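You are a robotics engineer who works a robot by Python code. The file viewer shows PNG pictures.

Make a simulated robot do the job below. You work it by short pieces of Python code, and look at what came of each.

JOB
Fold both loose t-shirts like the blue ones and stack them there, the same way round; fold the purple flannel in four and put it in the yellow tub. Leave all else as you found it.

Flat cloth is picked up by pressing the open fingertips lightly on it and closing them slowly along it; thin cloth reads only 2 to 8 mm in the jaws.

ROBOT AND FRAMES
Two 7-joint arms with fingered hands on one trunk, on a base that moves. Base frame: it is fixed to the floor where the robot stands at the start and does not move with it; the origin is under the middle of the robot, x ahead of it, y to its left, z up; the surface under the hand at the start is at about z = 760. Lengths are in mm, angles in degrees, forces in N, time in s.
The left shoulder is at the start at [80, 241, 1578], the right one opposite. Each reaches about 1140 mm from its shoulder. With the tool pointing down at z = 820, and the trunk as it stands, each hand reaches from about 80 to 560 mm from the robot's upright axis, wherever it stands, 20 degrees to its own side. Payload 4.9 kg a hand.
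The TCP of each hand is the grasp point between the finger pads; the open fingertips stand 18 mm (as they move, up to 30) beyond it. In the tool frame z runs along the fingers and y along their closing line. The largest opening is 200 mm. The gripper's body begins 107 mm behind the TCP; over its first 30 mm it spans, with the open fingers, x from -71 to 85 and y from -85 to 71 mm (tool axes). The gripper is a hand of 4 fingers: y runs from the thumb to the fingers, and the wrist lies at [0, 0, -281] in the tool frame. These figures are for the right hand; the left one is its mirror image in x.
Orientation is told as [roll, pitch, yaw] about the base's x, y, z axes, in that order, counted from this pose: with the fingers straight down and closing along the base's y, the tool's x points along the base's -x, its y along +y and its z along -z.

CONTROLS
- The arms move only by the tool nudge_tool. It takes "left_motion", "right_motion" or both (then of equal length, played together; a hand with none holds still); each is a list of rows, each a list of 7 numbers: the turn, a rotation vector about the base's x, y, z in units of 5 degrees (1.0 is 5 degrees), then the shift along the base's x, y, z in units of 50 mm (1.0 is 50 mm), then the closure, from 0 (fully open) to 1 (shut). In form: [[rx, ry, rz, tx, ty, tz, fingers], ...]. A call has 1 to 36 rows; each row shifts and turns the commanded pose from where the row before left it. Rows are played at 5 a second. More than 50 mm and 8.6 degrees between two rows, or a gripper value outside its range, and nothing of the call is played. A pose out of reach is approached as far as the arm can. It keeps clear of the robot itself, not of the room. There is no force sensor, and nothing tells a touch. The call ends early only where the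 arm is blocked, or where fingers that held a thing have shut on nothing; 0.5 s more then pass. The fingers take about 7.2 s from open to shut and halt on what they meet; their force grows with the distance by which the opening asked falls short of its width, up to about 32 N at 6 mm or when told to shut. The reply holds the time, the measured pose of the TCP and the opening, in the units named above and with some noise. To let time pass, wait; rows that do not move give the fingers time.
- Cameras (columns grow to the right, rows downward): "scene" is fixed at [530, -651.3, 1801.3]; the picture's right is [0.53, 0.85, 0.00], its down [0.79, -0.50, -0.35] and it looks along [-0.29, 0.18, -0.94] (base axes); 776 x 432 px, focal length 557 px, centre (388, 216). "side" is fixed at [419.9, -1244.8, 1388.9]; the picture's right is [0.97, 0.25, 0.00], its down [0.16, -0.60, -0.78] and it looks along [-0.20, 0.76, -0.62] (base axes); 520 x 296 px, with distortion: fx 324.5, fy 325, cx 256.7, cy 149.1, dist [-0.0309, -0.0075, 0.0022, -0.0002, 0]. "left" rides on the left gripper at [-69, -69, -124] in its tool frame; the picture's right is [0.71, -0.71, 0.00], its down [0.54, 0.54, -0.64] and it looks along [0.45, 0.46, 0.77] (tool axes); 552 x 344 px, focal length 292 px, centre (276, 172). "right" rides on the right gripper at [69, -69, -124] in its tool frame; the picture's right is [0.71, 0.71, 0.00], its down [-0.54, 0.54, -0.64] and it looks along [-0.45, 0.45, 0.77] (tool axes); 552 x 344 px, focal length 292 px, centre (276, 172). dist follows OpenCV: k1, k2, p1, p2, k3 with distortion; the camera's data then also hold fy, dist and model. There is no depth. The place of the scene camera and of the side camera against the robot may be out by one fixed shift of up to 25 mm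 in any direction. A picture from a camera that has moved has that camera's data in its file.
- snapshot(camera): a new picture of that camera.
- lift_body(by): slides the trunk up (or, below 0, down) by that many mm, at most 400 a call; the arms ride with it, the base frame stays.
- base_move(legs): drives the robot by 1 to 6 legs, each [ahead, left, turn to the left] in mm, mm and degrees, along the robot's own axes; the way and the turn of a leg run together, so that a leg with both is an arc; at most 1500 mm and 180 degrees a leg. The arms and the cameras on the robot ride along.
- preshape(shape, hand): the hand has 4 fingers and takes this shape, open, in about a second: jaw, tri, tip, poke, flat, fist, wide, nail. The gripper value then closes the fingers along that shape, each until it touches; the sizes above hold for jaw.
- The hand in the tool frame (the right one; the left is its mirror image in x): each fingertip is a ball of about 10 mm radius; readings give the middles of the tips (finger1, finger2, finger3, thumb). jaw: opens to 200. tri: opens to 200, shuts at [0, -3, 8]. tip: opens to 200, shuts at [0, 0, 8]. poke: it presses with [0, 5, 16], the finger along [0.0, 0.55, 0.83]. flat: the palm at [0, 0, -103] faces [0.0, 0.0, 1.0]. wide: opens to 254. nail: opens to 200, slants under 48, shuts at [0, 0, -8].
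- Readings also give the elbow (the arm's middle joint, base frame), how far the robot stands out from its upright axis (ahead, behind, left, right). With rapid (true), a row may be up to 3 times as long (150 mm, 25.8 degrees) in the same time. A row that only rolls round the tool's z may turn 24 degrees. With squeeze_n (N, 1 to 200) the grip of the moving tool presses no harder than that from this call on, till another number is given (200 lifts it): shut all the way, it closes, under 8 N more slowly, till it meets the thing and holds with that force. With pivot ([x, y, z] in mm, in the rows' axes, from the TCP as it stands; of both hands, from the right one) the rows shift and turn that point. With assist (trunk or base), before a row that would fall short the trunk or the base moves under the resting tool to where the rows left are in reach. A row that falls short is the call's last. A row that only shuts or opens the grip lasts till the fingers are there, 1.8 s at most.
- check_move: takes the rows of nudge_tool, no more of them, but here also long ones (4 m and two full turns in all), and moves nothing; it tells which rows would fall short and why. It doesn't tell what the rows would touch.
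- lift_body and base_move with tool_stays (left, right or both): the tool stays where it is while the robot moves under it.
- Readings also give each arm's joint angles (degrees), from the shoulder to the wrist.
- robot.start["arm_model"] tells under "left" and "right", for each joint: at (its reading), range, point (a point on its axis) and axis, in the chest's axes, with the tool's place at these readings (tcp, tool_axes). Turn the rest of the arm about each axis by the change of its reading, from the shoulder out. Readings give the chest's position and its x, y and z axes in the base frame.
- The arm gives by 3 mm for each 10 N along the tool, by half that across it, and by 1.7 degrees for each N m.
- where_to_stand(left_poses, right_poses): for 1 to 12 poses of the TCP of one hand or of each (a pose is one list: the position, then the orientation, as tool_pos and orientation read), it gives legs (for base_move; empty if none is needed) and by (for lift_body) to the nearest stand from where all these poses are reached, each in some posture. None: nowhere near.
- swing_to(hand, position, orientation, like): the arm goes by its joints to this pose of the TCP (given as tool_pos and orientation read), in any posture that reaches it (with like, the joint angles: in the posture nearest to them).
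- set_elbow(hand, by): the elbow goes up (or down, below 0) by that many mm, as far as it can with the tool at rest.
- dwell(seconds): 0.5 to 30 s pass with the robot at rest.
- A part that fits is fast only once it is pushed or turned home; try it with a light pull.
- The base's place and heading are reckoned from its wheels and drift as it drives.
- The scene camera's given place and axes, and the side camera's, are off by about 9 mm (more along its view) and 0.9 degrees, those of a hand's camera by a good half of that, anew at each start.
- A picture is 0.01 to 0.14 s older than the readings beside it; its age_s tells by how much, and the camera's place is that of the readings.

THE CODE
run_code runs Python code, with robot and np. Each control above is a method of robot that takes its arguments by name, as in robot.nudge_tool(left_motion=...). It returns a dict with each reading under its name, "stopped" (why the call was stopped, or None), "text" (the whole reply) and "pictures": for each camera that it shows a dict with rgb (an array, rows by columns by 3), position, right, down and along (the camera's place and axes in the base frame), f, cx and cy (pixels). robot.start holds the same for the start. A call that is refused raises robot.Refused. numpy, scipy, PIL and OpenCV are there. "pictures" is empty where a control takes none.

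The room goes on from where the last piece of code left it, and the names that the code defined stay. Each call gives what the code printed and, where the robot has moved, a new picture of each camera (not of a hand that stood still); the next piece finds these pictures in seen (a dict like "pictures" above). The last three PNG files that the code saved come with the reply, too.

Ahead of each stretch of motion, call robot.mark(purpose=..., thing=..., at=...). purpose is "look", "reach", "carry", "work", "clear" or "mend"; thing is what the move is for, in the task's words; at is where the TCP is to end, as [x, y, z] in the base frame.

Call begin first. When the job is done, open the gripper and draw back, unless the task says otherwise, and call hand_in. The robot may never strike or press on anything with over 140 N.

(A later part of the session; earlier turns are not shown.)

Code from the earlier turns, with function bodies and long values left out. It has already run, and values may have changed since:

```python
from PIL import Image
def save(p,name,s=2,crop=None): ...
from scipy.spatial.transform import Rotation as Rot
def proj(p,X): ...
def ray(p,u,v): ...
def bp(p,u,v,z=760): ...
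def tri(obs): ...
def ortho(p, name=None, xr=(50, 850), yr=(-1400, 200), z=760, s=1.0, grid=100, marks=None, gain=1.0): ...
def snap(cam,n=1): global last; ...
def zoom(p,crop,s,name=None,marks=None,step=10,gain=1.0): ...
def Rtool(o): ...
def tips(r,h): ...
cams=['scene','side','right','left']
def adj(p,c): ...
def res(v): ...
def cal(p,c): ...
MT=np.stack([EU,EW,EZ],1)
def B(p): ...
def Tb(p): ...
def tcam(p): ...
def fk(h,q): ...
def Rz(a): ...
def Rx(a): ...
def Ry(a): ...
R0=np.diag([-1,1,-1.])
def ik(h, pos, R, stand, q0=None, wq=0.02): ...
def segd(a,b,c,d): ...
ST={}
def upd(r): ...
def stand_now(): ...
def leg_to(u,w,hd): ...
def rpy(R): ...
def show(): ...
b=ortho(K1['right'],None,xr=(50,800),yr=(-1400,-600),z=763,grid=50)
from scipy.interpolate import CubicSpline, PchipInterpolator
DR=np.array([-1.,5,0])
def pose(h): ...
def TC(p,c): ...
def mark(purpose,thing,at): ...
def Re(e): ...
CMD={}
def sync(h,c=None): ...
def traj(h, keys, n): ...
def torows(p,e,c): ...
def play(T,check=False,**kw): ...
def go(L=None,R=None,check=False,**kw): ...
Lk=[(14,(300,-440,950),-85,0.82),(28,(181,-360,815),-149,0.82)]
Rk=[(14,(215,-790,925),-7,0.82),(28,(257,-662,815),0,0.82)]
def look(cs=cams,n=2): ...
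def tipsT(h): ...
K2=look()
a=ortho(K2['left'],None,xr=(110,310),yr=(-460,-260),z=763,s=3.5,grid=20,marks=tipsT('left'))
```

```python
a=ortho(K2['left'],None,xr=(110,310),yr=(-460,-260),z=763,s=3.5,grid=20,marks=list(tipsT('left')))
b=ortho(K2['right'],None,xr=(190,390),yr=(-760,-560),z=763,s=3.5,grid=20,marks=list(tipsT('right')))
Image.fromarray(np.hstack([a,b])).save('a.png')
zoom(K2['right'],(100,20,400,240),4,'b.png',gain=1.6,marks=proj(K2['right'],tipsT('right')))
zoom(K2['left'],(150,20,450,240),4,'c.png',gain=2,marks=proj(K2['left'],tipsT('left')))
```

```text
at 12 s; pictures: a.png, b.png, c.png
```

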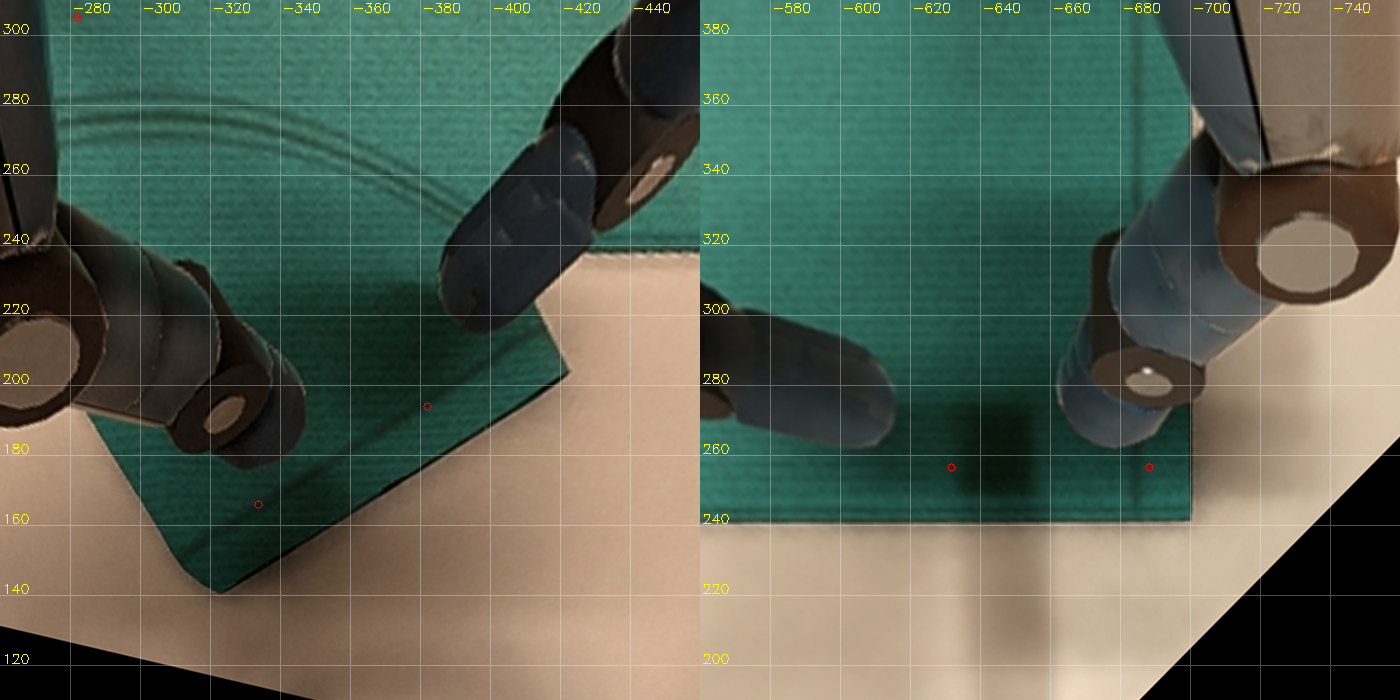

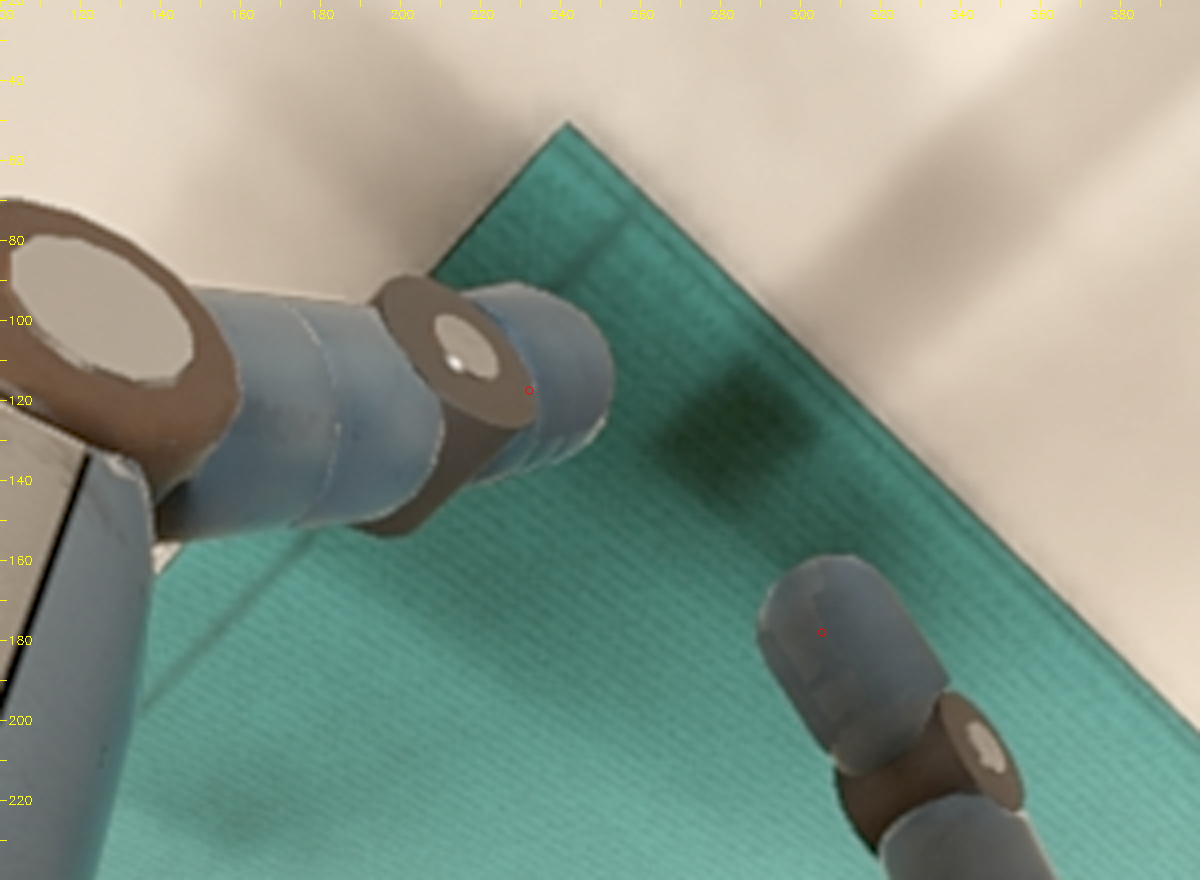

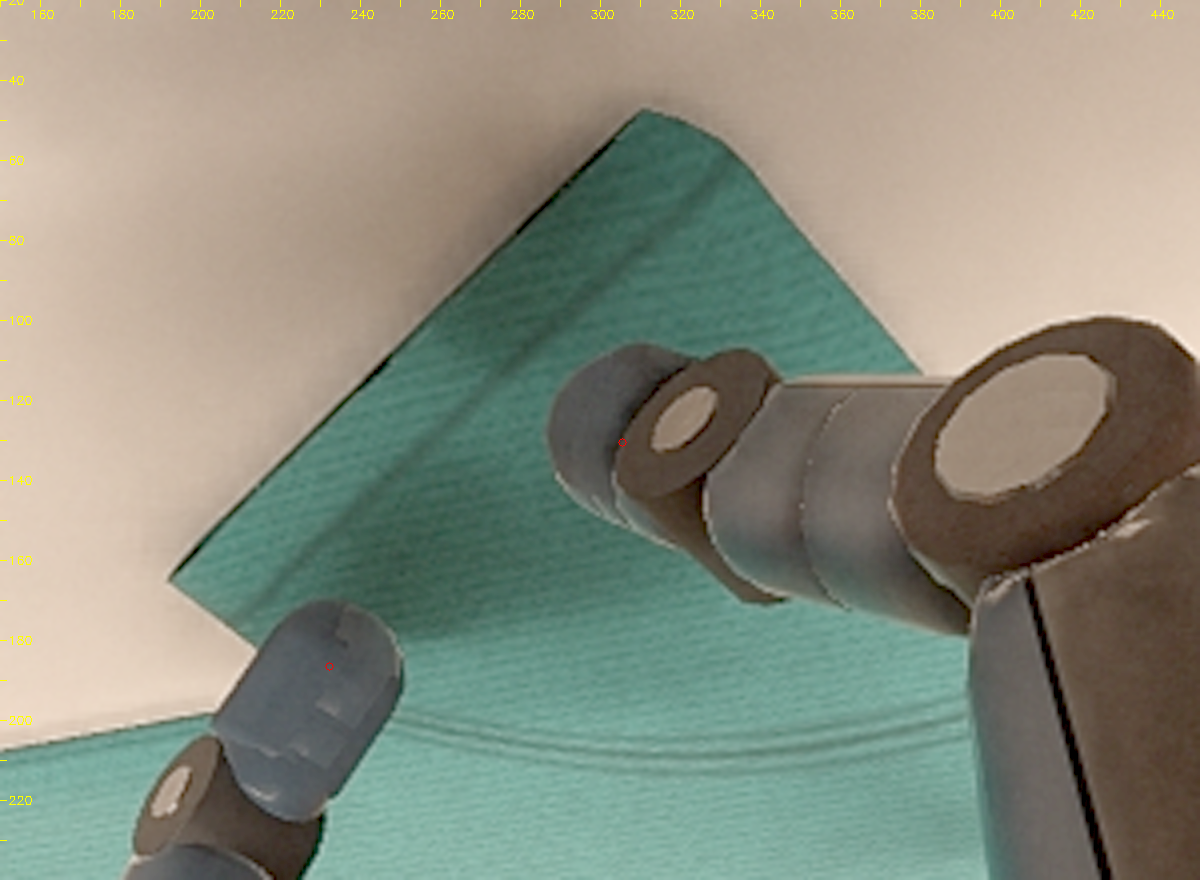

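```python
mark('reach','green t-shirt',(179,-363,778))
r=go([(5,(179,-364,777.5),None,None)],[(5,(255,-663,777.5),None,None)])
print(ST['left_fingertips'],ST['right_fingertips'])
```

```text
left max step mm/deg 11.2 0.0 rows 5
right max step mm/deg 11.1 0.0 rows 5
left err [-0.5  1.5  2.8]
right err [-0.2  2.2  3. ]
left T [ 178.5 -362.5  780.3] rpy [  -0.4    0.1 -148.9] w 36.8 q [-51. -29.   1. 110.   0. -81.   6.] elb [   9.   -7. 1167.]
right T [ 254.8 -660.8  780.5] rpy [-0.2  0.2  0.1] w 37.2 q [   3.  -20.   -8.  104.   -3.  -84. -100.] elb [-144. -596. 1144.]
t 13.0 stand [ -54.3 -382.2  -14.9 1578.6] stopped None
[[-145.2, -0.5, -12.7], [-0.3, 26.5, 7.7], [146.1, -0.6, -12.8], [-0.6, -27.5, 7.9]] [[145.9, -0.3, -12.9], [0.3, 26.6, 8.8], [-146.1, -0.3, -13.1], [0.2, -28.1, 8.2]]
at 13 s; pictures: scene, right, left, side
```

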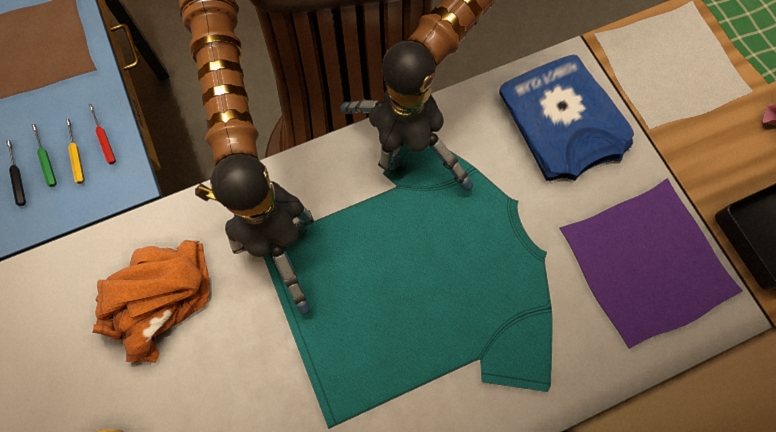

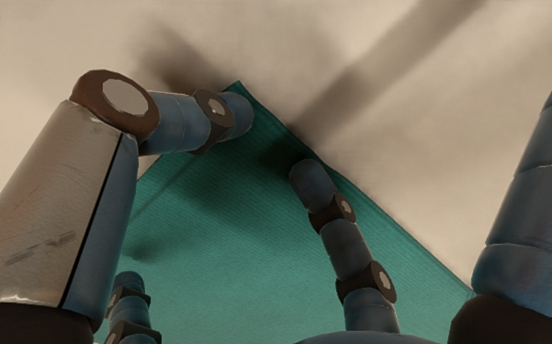

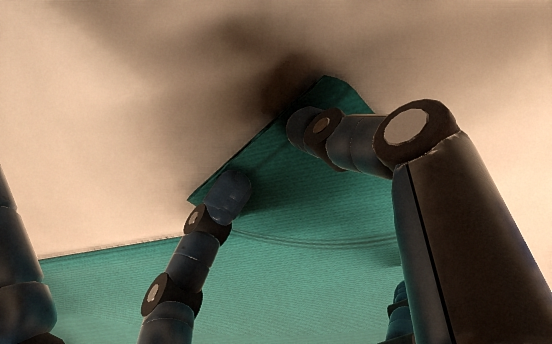

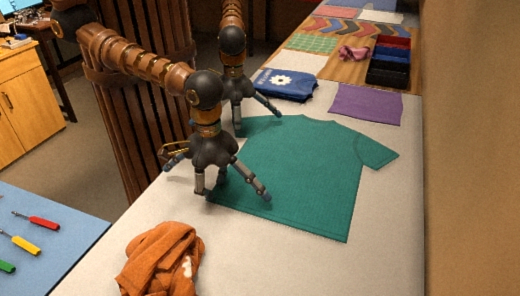

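```python
mark('reach','green t-shirt',(179,-363,778))
r=go([(9,None,None,1.0),(11,None,None,1.0)],[(9,None,None,1.0),(11,None,None,1.0)])
print(ST['left_fingertips'],ST['right_fingertips'])
def hands(K=None,name='a.png',s=2.5,crop=(120,20,440,260)):
    K=K or look(['left','right'])
    Image.fromarray(np.hstack([zoom(K['left'],crop,s,gain=2),zoom(K['right'],crop,s,gain=1.6)])).save(name); return K
K=hands()
```

```text
left max step mm/deg 0.0 0.0 rows 11
right max step mm/deg 0.0 0.0 rows 11
left err [-0.8  2.7  1.1]
right err [-0.   2.5  5.5]
left T [ 178.2 -361.3  778.6] rpy [  -0.3    0.  -148.9] w 8.8 q [-51. -29.   1. 110.   0. -81.   6.] elb [   9.   -6. 1167.]
right T [ 255.  -660.5  783. ] rpy [0.  0.1 0.2] w 0.0 q [   3.  -20.   -8.  104.   -3.  -85. -100.] elb [-145. -596. 1144.]
t 19.0 stand [ -54.3 -382.2  -14.9 1578.4] stopped None
[[-115.0, 0.2, 5.4], [-1.0, 5.1, 3.1], [117.9, -0.3, 5.8], [-0.2, -7.0, 3.9]] [[126.7, 0.0, 2.3], [0.7, 4.6, 11.2], [-127.3, -0.2, 0.8], [0.8, -6.7, 10.5]]
at 19 s; pictures: scene, right, left, side, a.png
```

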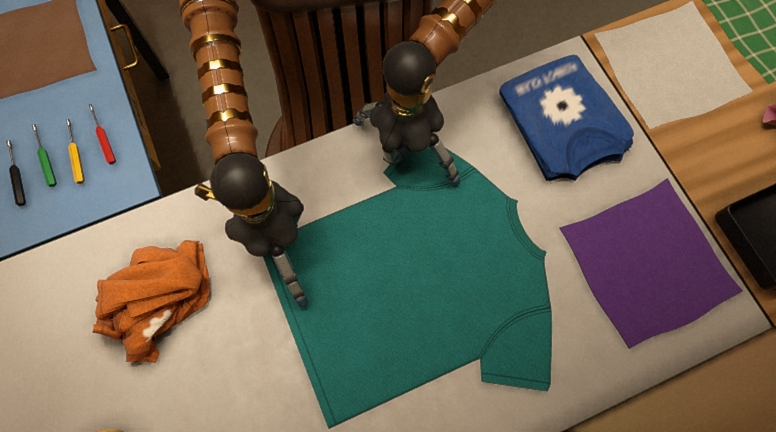

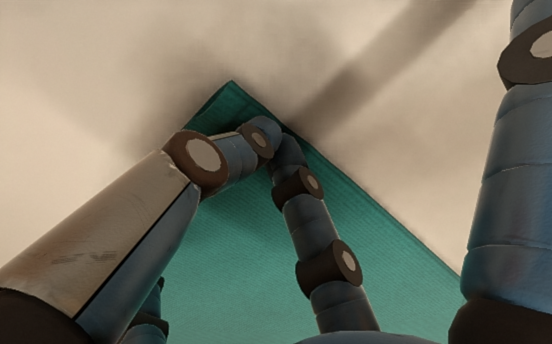

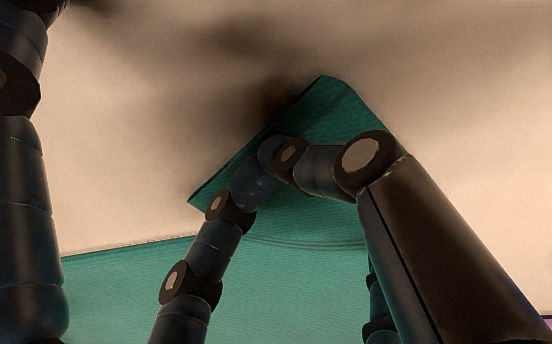

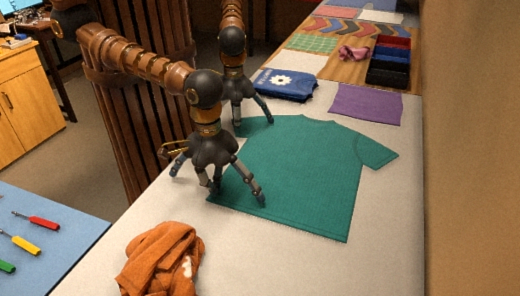

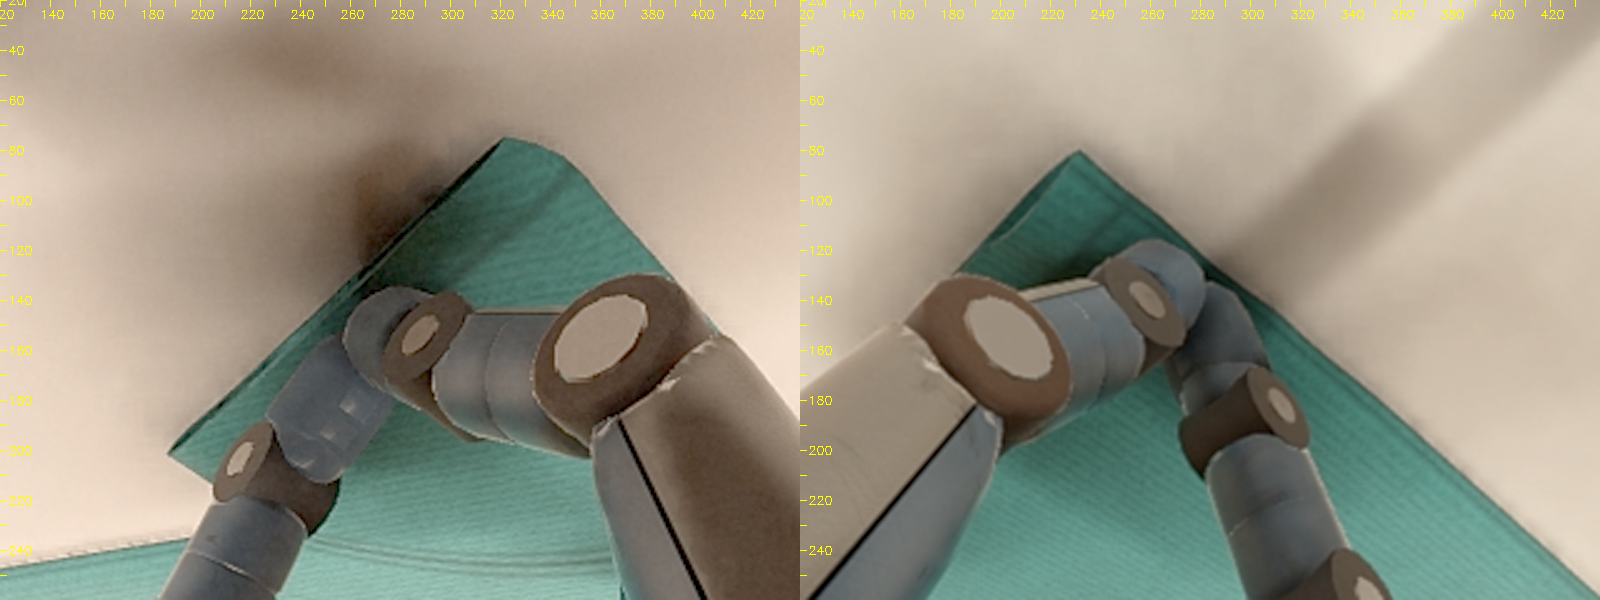

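```python
mark('work','green t-shirt',(184,-364,805))
r=go([(4,(184,-364,805),None,None)],[(4,(260,-663,805),None,None)])
print(r['text'])
K=hands()
```

```text
left max step mm/deg 9.6 0.0 rows 4
right max step mm/deg 9.6 0.0 rows 4
left err [-0.7  2.5  0.9]
right err [-0.4  2.   1. ]
left T [ 183.3 -361.5  805.9] rpy [  -0.4    0.  -148.9] w 0.0 q [-52. -30.   2. 114.   1. -85.   6.] elb [  11.   -1. 1170.]
right T [ 259.6 -661.   806. ] rpy [-0.1  0.2  0.1] w 0.0 q [   3.  -20.   -8.  107.   -3.  -88. -100.] elb [-144. -597. 1144.]
t 20.1 stand [ -54.3 -382.2  -14.9 1578.9] stopped stopped in row 4 (left hand): the held thing left the tool; the commanded pose is now the measured one
t: 20.1
left_tool_pos: [133.5, -387.9, 805.9]
left_orientation: [-0.4, 0.0, -156.6]
left_width: 0.0
left_shape: tip
left_fingertips: [[-144.2, -0.6, -12.7], [0.4, 8.1, 8.4], [144.8, -0.5, -12.6], [-0.1, -7.9, 8.7]]
left_joint angles: [-51.5, -29.6, 1.7, 113.8, 0.8, -84.6, 6.0]
left_elbow: [11.0, -2.0, 1170.0]
right_tool_pos: [169.0, -694.9, 806.0]
right_orientation: [-0.1, 0.2, -7.6]
right_width: 0.0
right_shape: tip
right_fingertips: [[118.5, -0.3, 4.6], [0.7, 4.6, 11.2], [-119.0, 0.1, 4.6], [-0.3, -8.1, 10.5]]
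right_joint angles: [2.8, -19.6, -8.2, 107.2, -2.9, -87.9, -100.1]
right_elbow: [-223.0, -572.0, 1144.0]
left joints allow a turn about the tool's z of: [210.0, -140.0]
right joints allow a turn about the tool's z of: [50.0, -80.0]
trunk travel left (down, up): [-597.0, 243.0]
robot x, y, heading: [-105.0, -371.5, -22.6]
stands out: [510.0, 300.0, 470.0, 320.0]
chest position: [-105.3, -371.8, 1578.9]
chest axes: [[0.9231, -0.3846, -0.0009], [0.3846, 0.9231, -0.0002], [0.0009, -0.0001, 1.0]]
stopped in row 4 (left hand): the held thing left the tool; the commanded pose is now the measured one
at 21 s; pictures: scene, right, left, side, a.png
```

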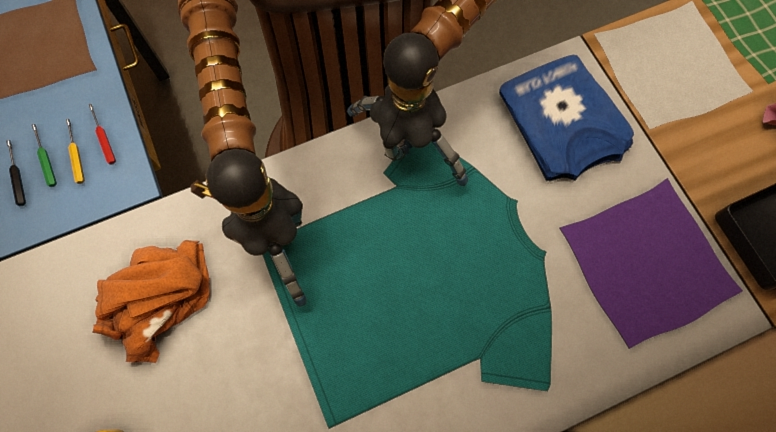

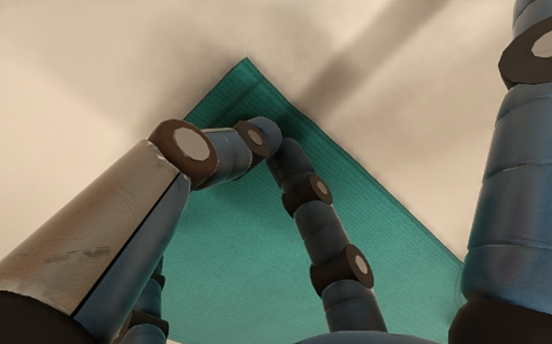

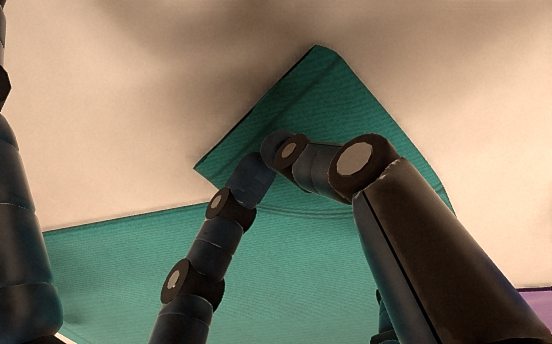

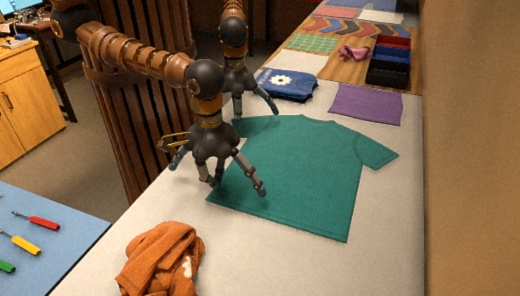

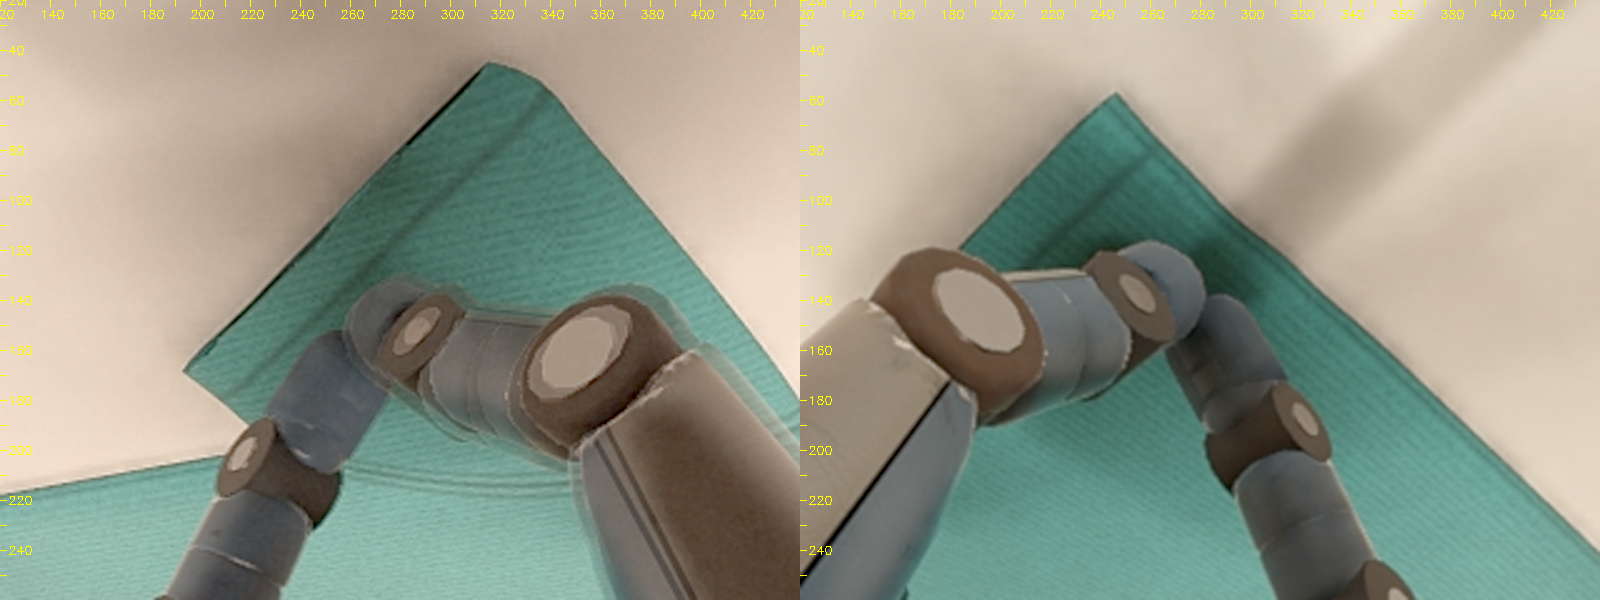

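```python
sync('left',1);sync('right',1)
mark('mend','green t-shirt',(186,-365,782))
r=go([(14,(186,-366,795),None,0.62),(18,(186,-366,783),None,0.62)],[(16,(262,-634,795),None,0.55),(20,(262,-634,782),None,0.55)])
print(ST['left_fingertips'],ST['right_fingertips'])
Ka=hands(name='a.png')
r=go([(5,None,None,0.70)],[(5,None,None,0.63)])
print(ST['left_fingertips'],ST['right_fingertips'])
Kb=hands(name='b.png')
```

```text
left max step mm/deg 4.0 0.0 rows 20
right max step mm/deg 4.4 0.0 rows 20
left err [-0.2 -0.  -0.3]
right err [-0.1  0.4 -0.1]
left T [ 185.8 -366.   782.7] rpy [  -0.4    0.  -148.9] w 76.4 q [-51. -28.   2. 110.   1. -82.   6.] elb [  13.   -9. 1166.]
right T [ 261.9 -633.6  781.9] rpy [-0.1  0.3  0.2] w 91.6 q [  2. -19. -11. 103.  -4. -85. -96.] elb [-142. -597. 1143.]
t 25.9 stand [ -54.3 -382.2  -14.9 1578.9] stopped None
[[-145.4, 0.7, -13.3], [0.1, 47.9, 8.4], [137.9, 0.5, -5.4], [-0.1, -48.1, 8.1]] [[144.9, 0.0, -13.4], [0.0, 55.6, 7.6], [-146.2, -0.4, -13.3], [0.8, -55.2, 8.4]]
left max step mm/deg 0.0 0.0 rows 5
right max step mm/deg 0.0 0.0 rows 5
left err [-0.2 -0.  -0.4]
right err [-0.1  0.4 -0.1]
left T [ 185.8 -366.   782.6] rpy [  -0.4    0.  -148.9] w 61.6 q [-51. -28.   2. 110.   1. -82.   6.] elb [  13.   -9. 1166.]
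right T [ 261.9 -633.6  781.9] rpy [-0.1  0.2  0.1] w 64.8 q [  2. -19. -11. 103.  -4. -85. -96.] elb [-142. -597. 1143.]
t 26.8 stand [ -54.3 -382.2  -14.9 1578.9] stopped stopped in row 2 (left hand): the held thing left the tool; the commanded pose is now the measured one
[[-143.5, 0.2, -11.0], [0.3, 36.1, 5.5], [135.8, 0.2, -5.8], [-0.1, -38.9, 6.9]] [[140.3, 0.4, -7.6], [-0.2, 28.3, 1.0], [-138.4, 0.0, -7.6], [-0.2, -35.3, 2.7]]
at 27 s; pictures: scene, right, left, side, a.png, b.png
```

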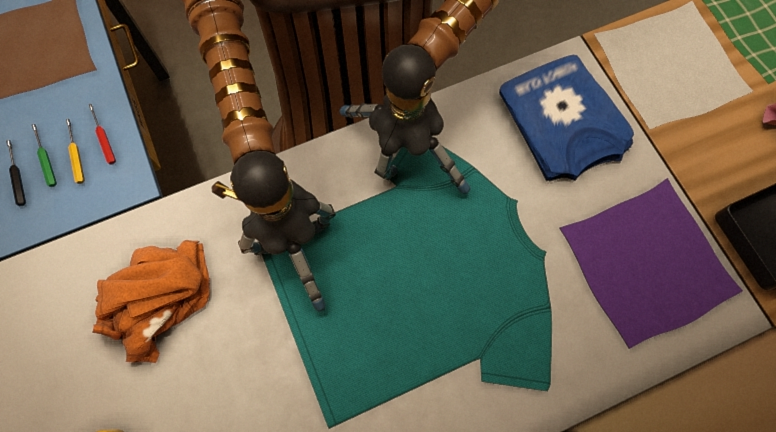

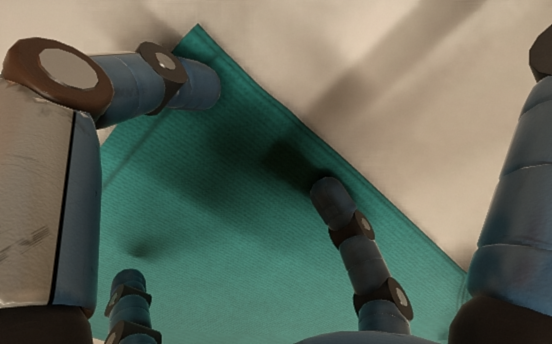

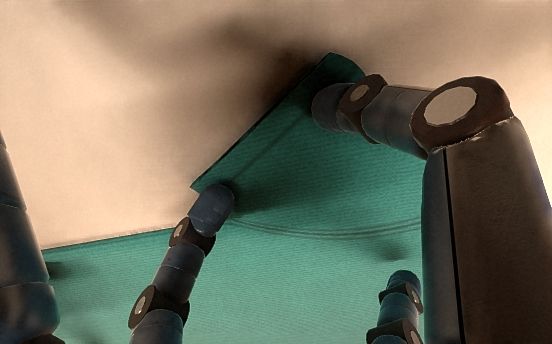

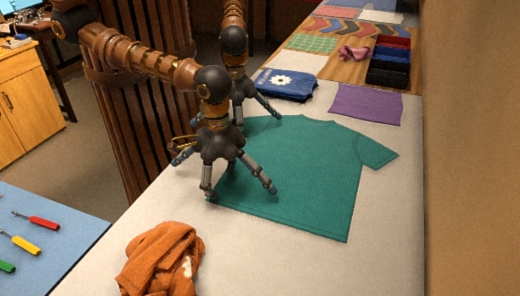

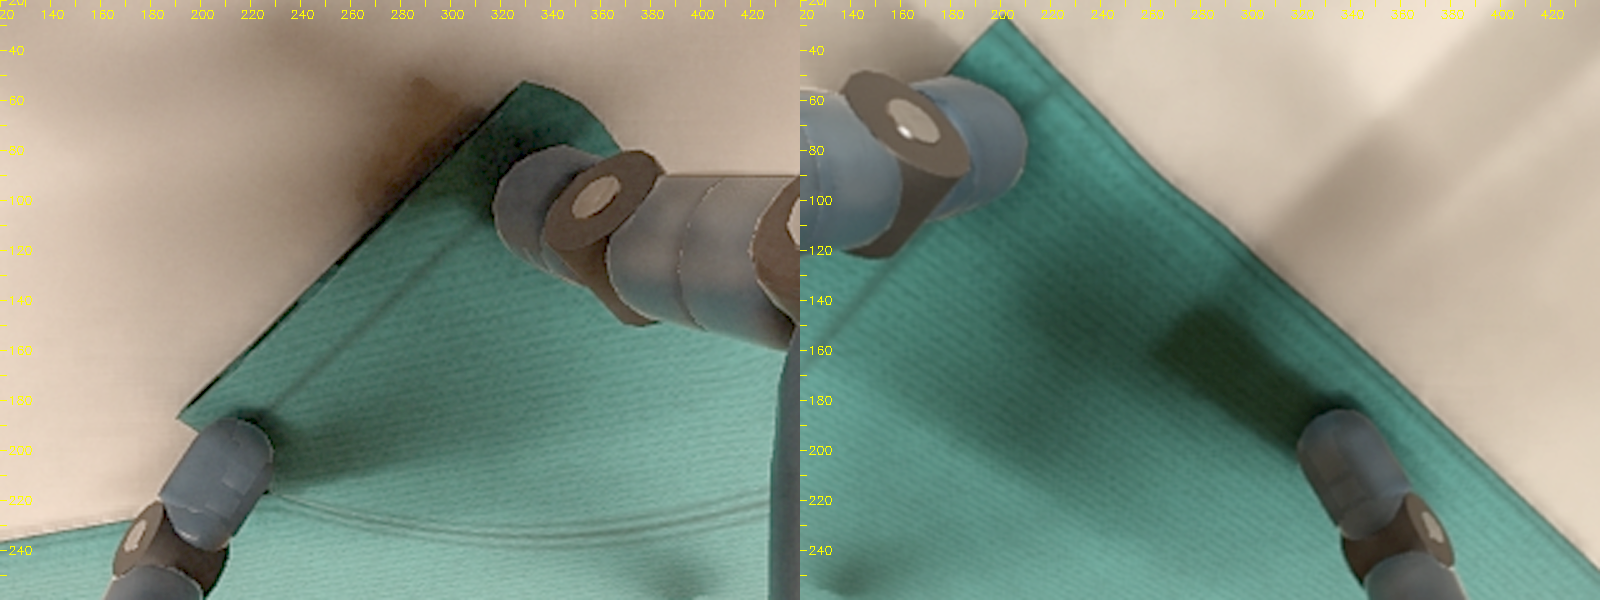

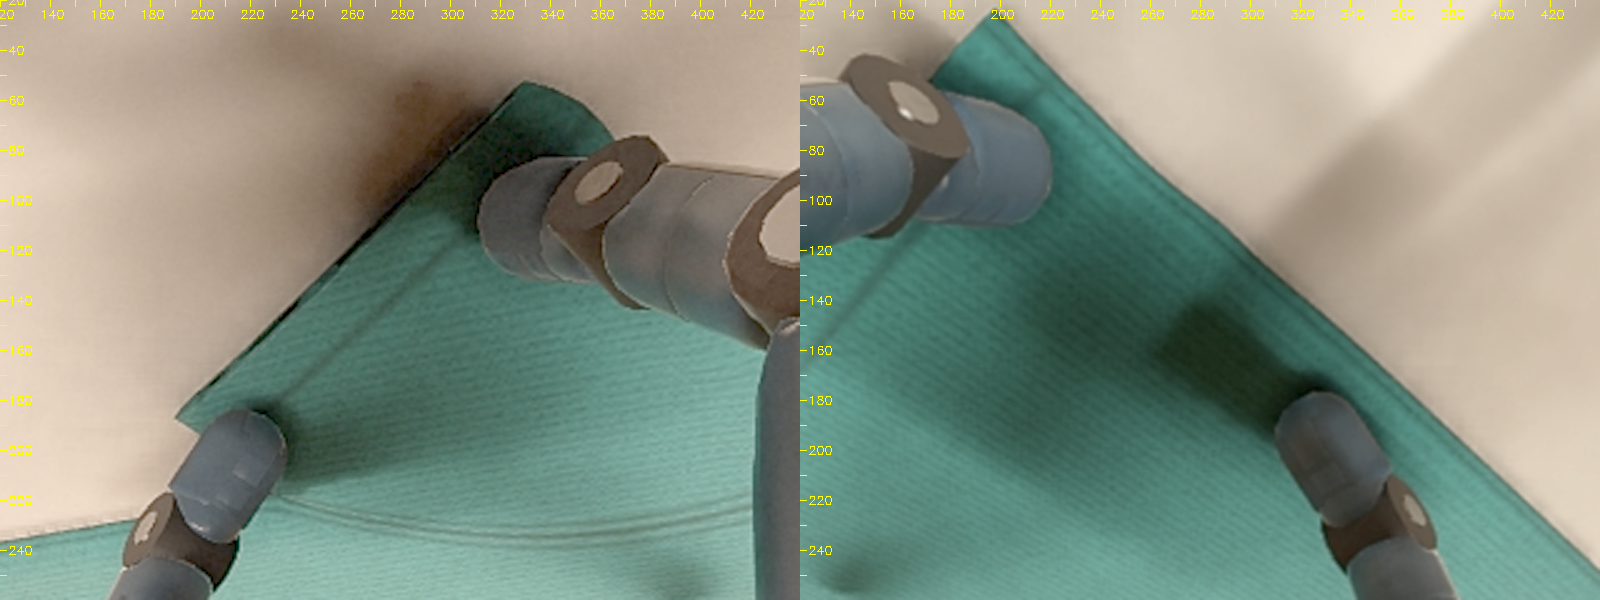

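```python
sync('left',0.652);sync('right',0.582)
def ft(): print('tips L',np.array(ST['left_fingertips']).ravel(),'\ntips R',np.array(ST['right_fingertips']).ravel())
mark('mend','green t-shirt',(186,-366,778))
r=go([(2,(186,-366,778),None,None)],[(2,(262,-634,778),None,None)],squeeze_n=5)
ft()
Ka=hands(name='a.png')
r=go([(6,None,None,0.78)],[(6,None,None,0.71)])
ft()
Kb=hands(name='b.png')
```

```text
left max step mm/deg 2.3 0.0 rows 2
right max step mm/deg 2.0 0.0 rows 2
left err [-0.4  0.4  2.4]
right err [ 0.4 -0.6  2. ]
left T [ 185.6 -365.6  780.4] rpy [  -0.3    0.  -148.9] w 70.8 q [-51. -28.   2. 110.   1. -81.   6.] elb [  13.   -9. 1166.]
right T [ 262.4 -634.6  780. ] rpy [-0.2  0.2  0.1] w 84.0 q [  2. -19. -11. 103.  -4. -84. -96.] elb [-141. -598. 1143.]
t 28.2 stand [ -54.3 -382.2  -14.9 1578.9] stopped stopped in row 2 (right hand): the held thing left the tool; the commanded pose is now the measured one
tips L [-146.     0.6  -13.     0.5   43.6    8.5  146.5    0.   -13.3   -0.3  -44.5    7.7] 
tips R [ 145.8    0.   -13.     0.1   51.5    6.8 -145.9    0.4  -12.1    0.   -50.3    8. ]
left max step mm/deg 0.0 0.0 rows 6
right max step mm/deg 0.0 0.0 rows 6
left err [-0.4  0.4  2.2]
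right err [ 0.  -0.3  1.3]
left T [ 185.6 -365.6  780.2] rpy [  -0.4    0.  -148.9] w 52.4 q [-51. -28.   2. 109.   1. -82.   6.] elb [  13.   -9. 1165.]
right T [ 262.  -634.3  779.3] rpy [-0.2  0.2  0.1] w 60.0 q [  2. -19. -11. 103.  -4. -84. -96.] elb [-141. -598. 1143.]
t 30.1 stand [ -54.3 -382.2  -14.9 1578.9] stopped None
tips L [-125.1   -0.3    2.2    1.    29.7    5.3  120.8   -0.6    4.2    0.9  -31.     6.4] 
tips R [ 120.9   -0.2    3.2   -0.6   36.6    6.2 -121.1    0.1    4.3    0.2  -34.9    6.5]
at 31 s; pictures: scene, right, left, side, a.png, b.png
```

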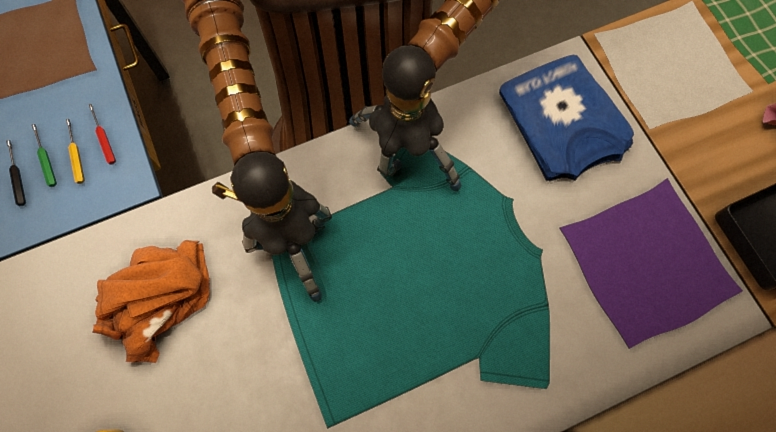

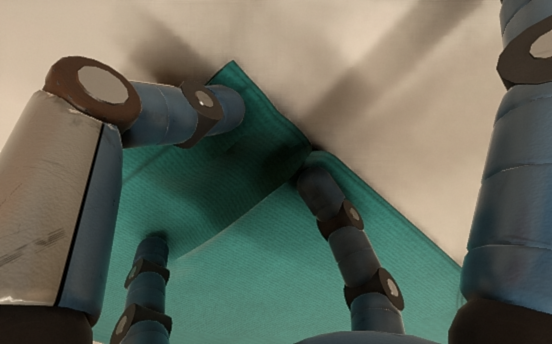

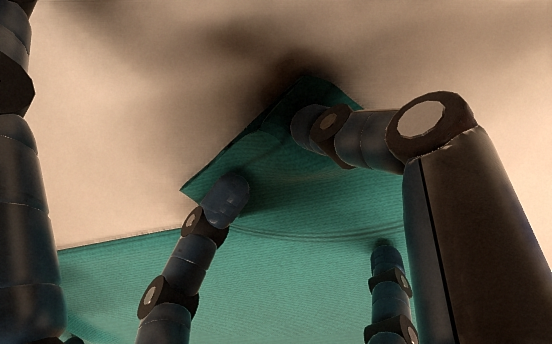

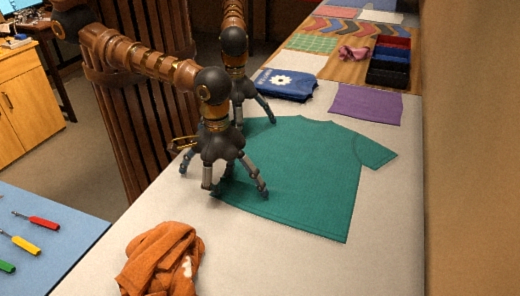

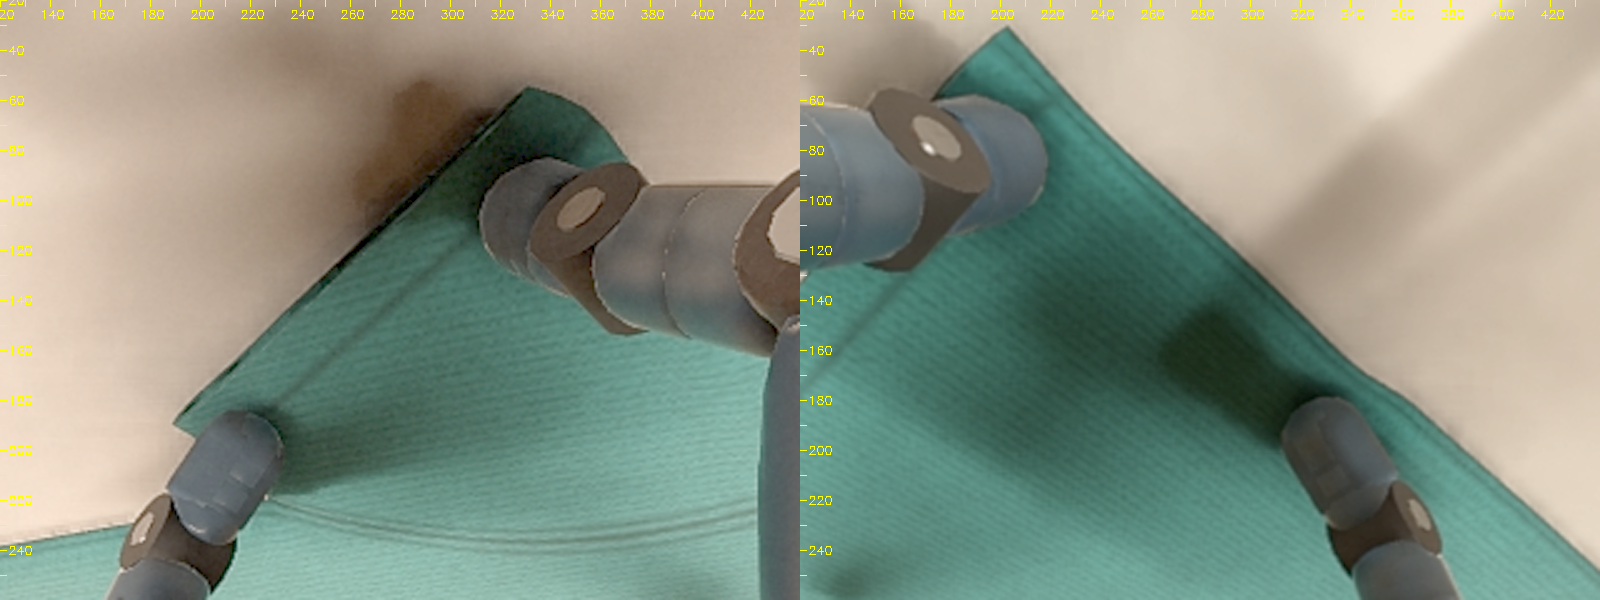

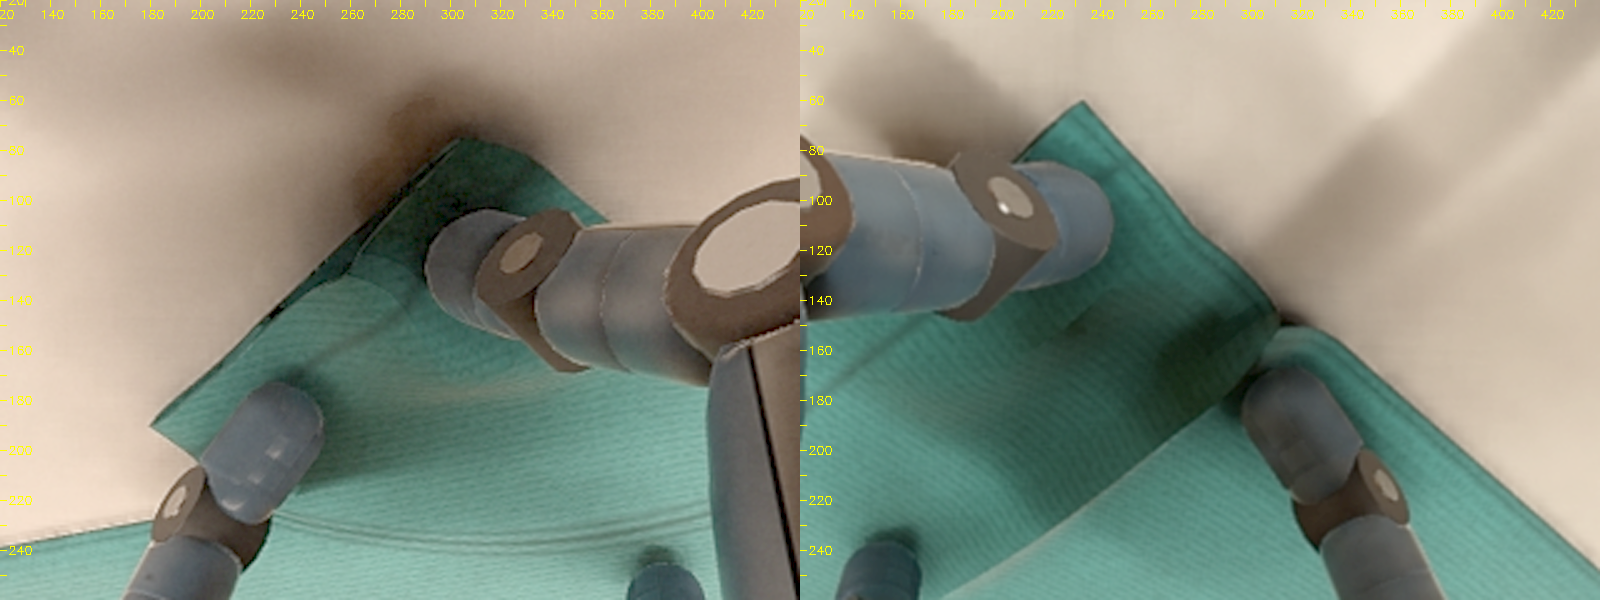

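```python
r=go([(3,CMD['left']['p']-[0,0,1],None,0.85),(10,None,None,1.0)],[(3,CMD['right']['p']-[0,0,1],None,0.8),(10,None,None,1.0)])
ft()
Kb=hands(name='b.png')
```

```text
left max step mm/deg 0.5 0.0 rows 10
right max step mm/deg 0.5 0.0 rows 10
left err [-0.2 -0.   2.4]
right err [ 0.  -0.2  2.2]
left T [ 185.8 -366.   779.4] rpy [  -0.4    0.  -148.9] w 34.0 q [-51. -28.   2. 109.   1. -81.   6.] elb [  13.  -10. 1165.]
right T [ 262.  -634.2  779.2] rpy [-0.1  0.2  0.1] w 45.6 q [  2. -19. -11. 103.  -4. -84. -96.] elb [-141. -598. 1143.]
t 32.9 stand [ -54.3 -382.2  -14.9 1578.9] stopped None
tips L [-121.4    0.3    3.7    0.3   19.9    5.7  120.8   -0.6    4.2    0.5  -21.6    3.9] 
tips R [ 120.9   -0.2    3.2    0.    27.3    4.5 -121.1    0.1    4.3   -0.1  -26.9    6.2]
at 33 s; pictures: scene, right, left, side, b.png
```

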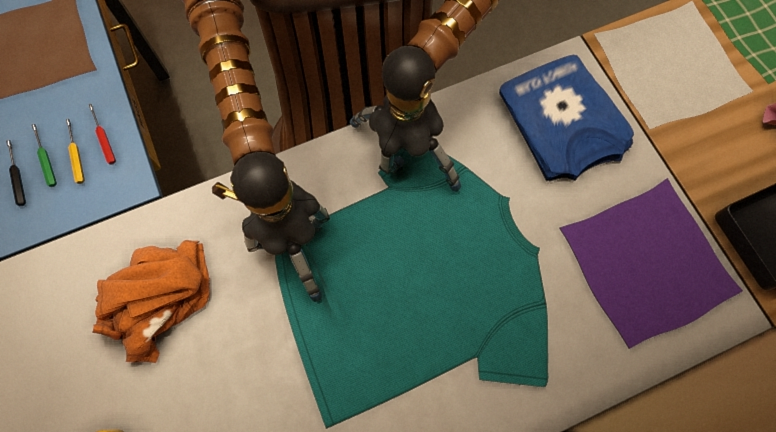

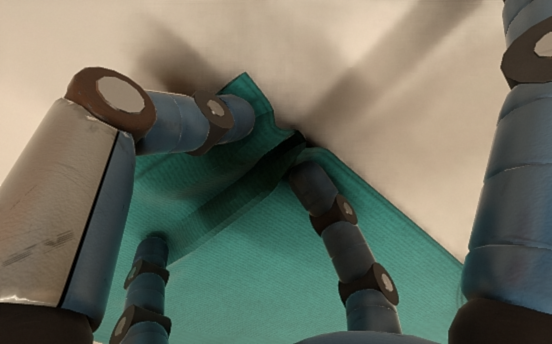

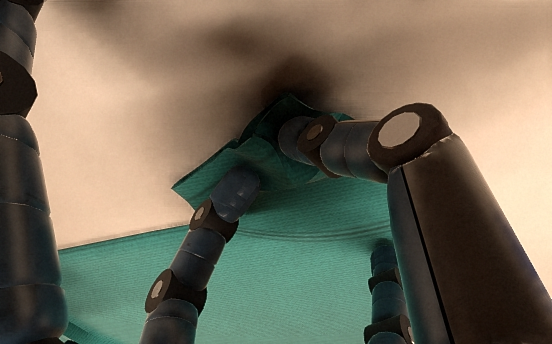

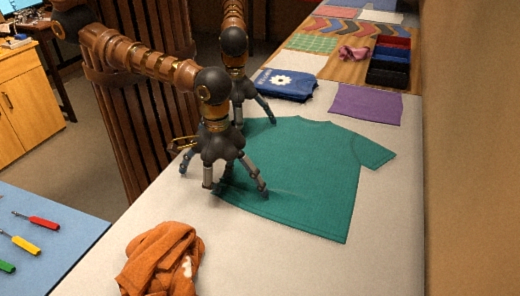

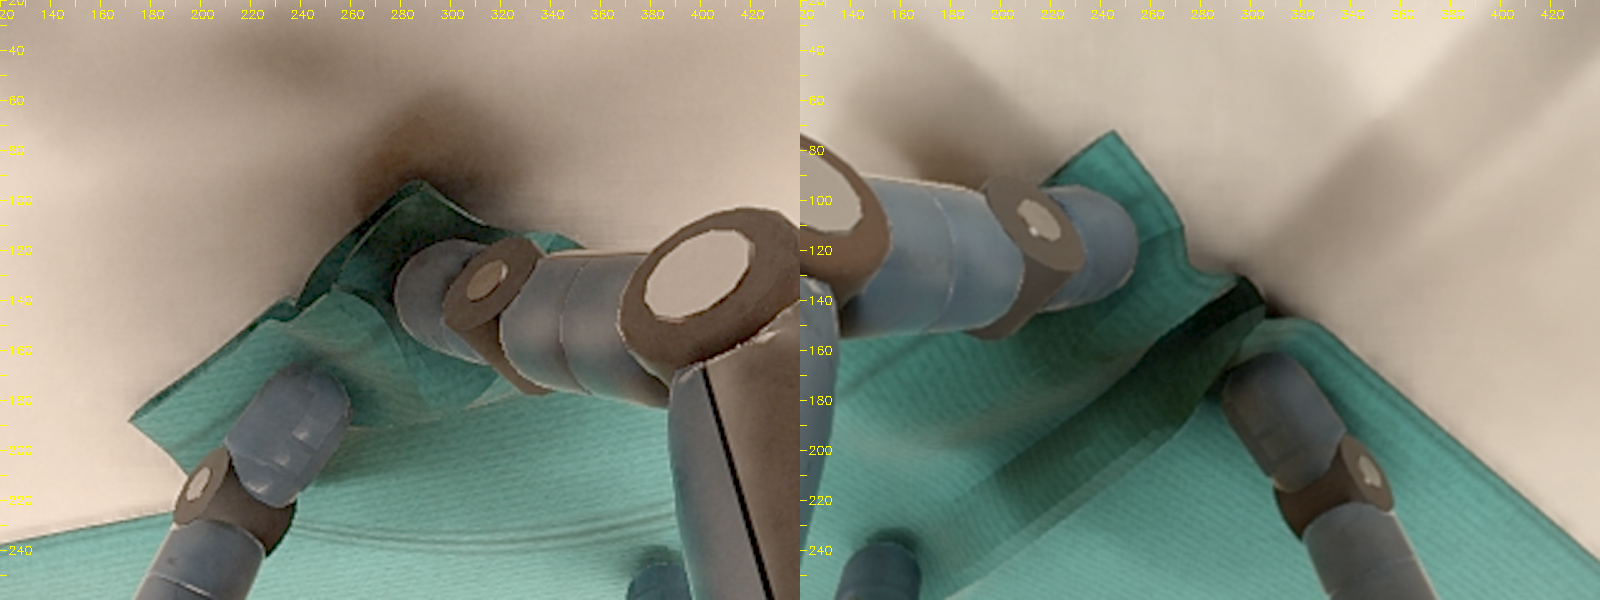

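```python
r=go([(8,None,None,1.0)],[(8,None,None,1.0)],squeeze_n=10)
ft()
Kb=hands(name='b.png')
```

```text
left max step mm/deg 0.0 0.0 rows 8
right max step mm/deg 0.0 0.0 rows 8
left err [-0.2 -0.1  2.4]
right err [ 0.  -0.2  2.1]
left T [ 185.8 -366.1  779.4] rpy [  -0.4    0.  -148.9] w 19.2 q [-51. -28.   2. 109.   1. -81.   6.] elb [  13.  -10. 1165.]
right T [ 262.  -634.2  779.1] rpy [-0.1  0.2  0.1] w 26.0 q [  2. -19. -11. 103.  -4. -84. -96.] elb [-141. -598. 1143.]
t 35.3 stand [ -54.3 -382.2  -14.9 1578.9] stopped None
tips L [-115.8   -0.5    6.     0.1    6.9    1.2  116.    -0.7    6.     0.9  -11.     3.8] 
tips R [ 115.4    0.     6.    -0.5   12.1    2.1 -117.4   -0.1    6.4   -0.9  -14.9    2.8]
at 35 s; pictures: scene, right, left, side, b.png
```

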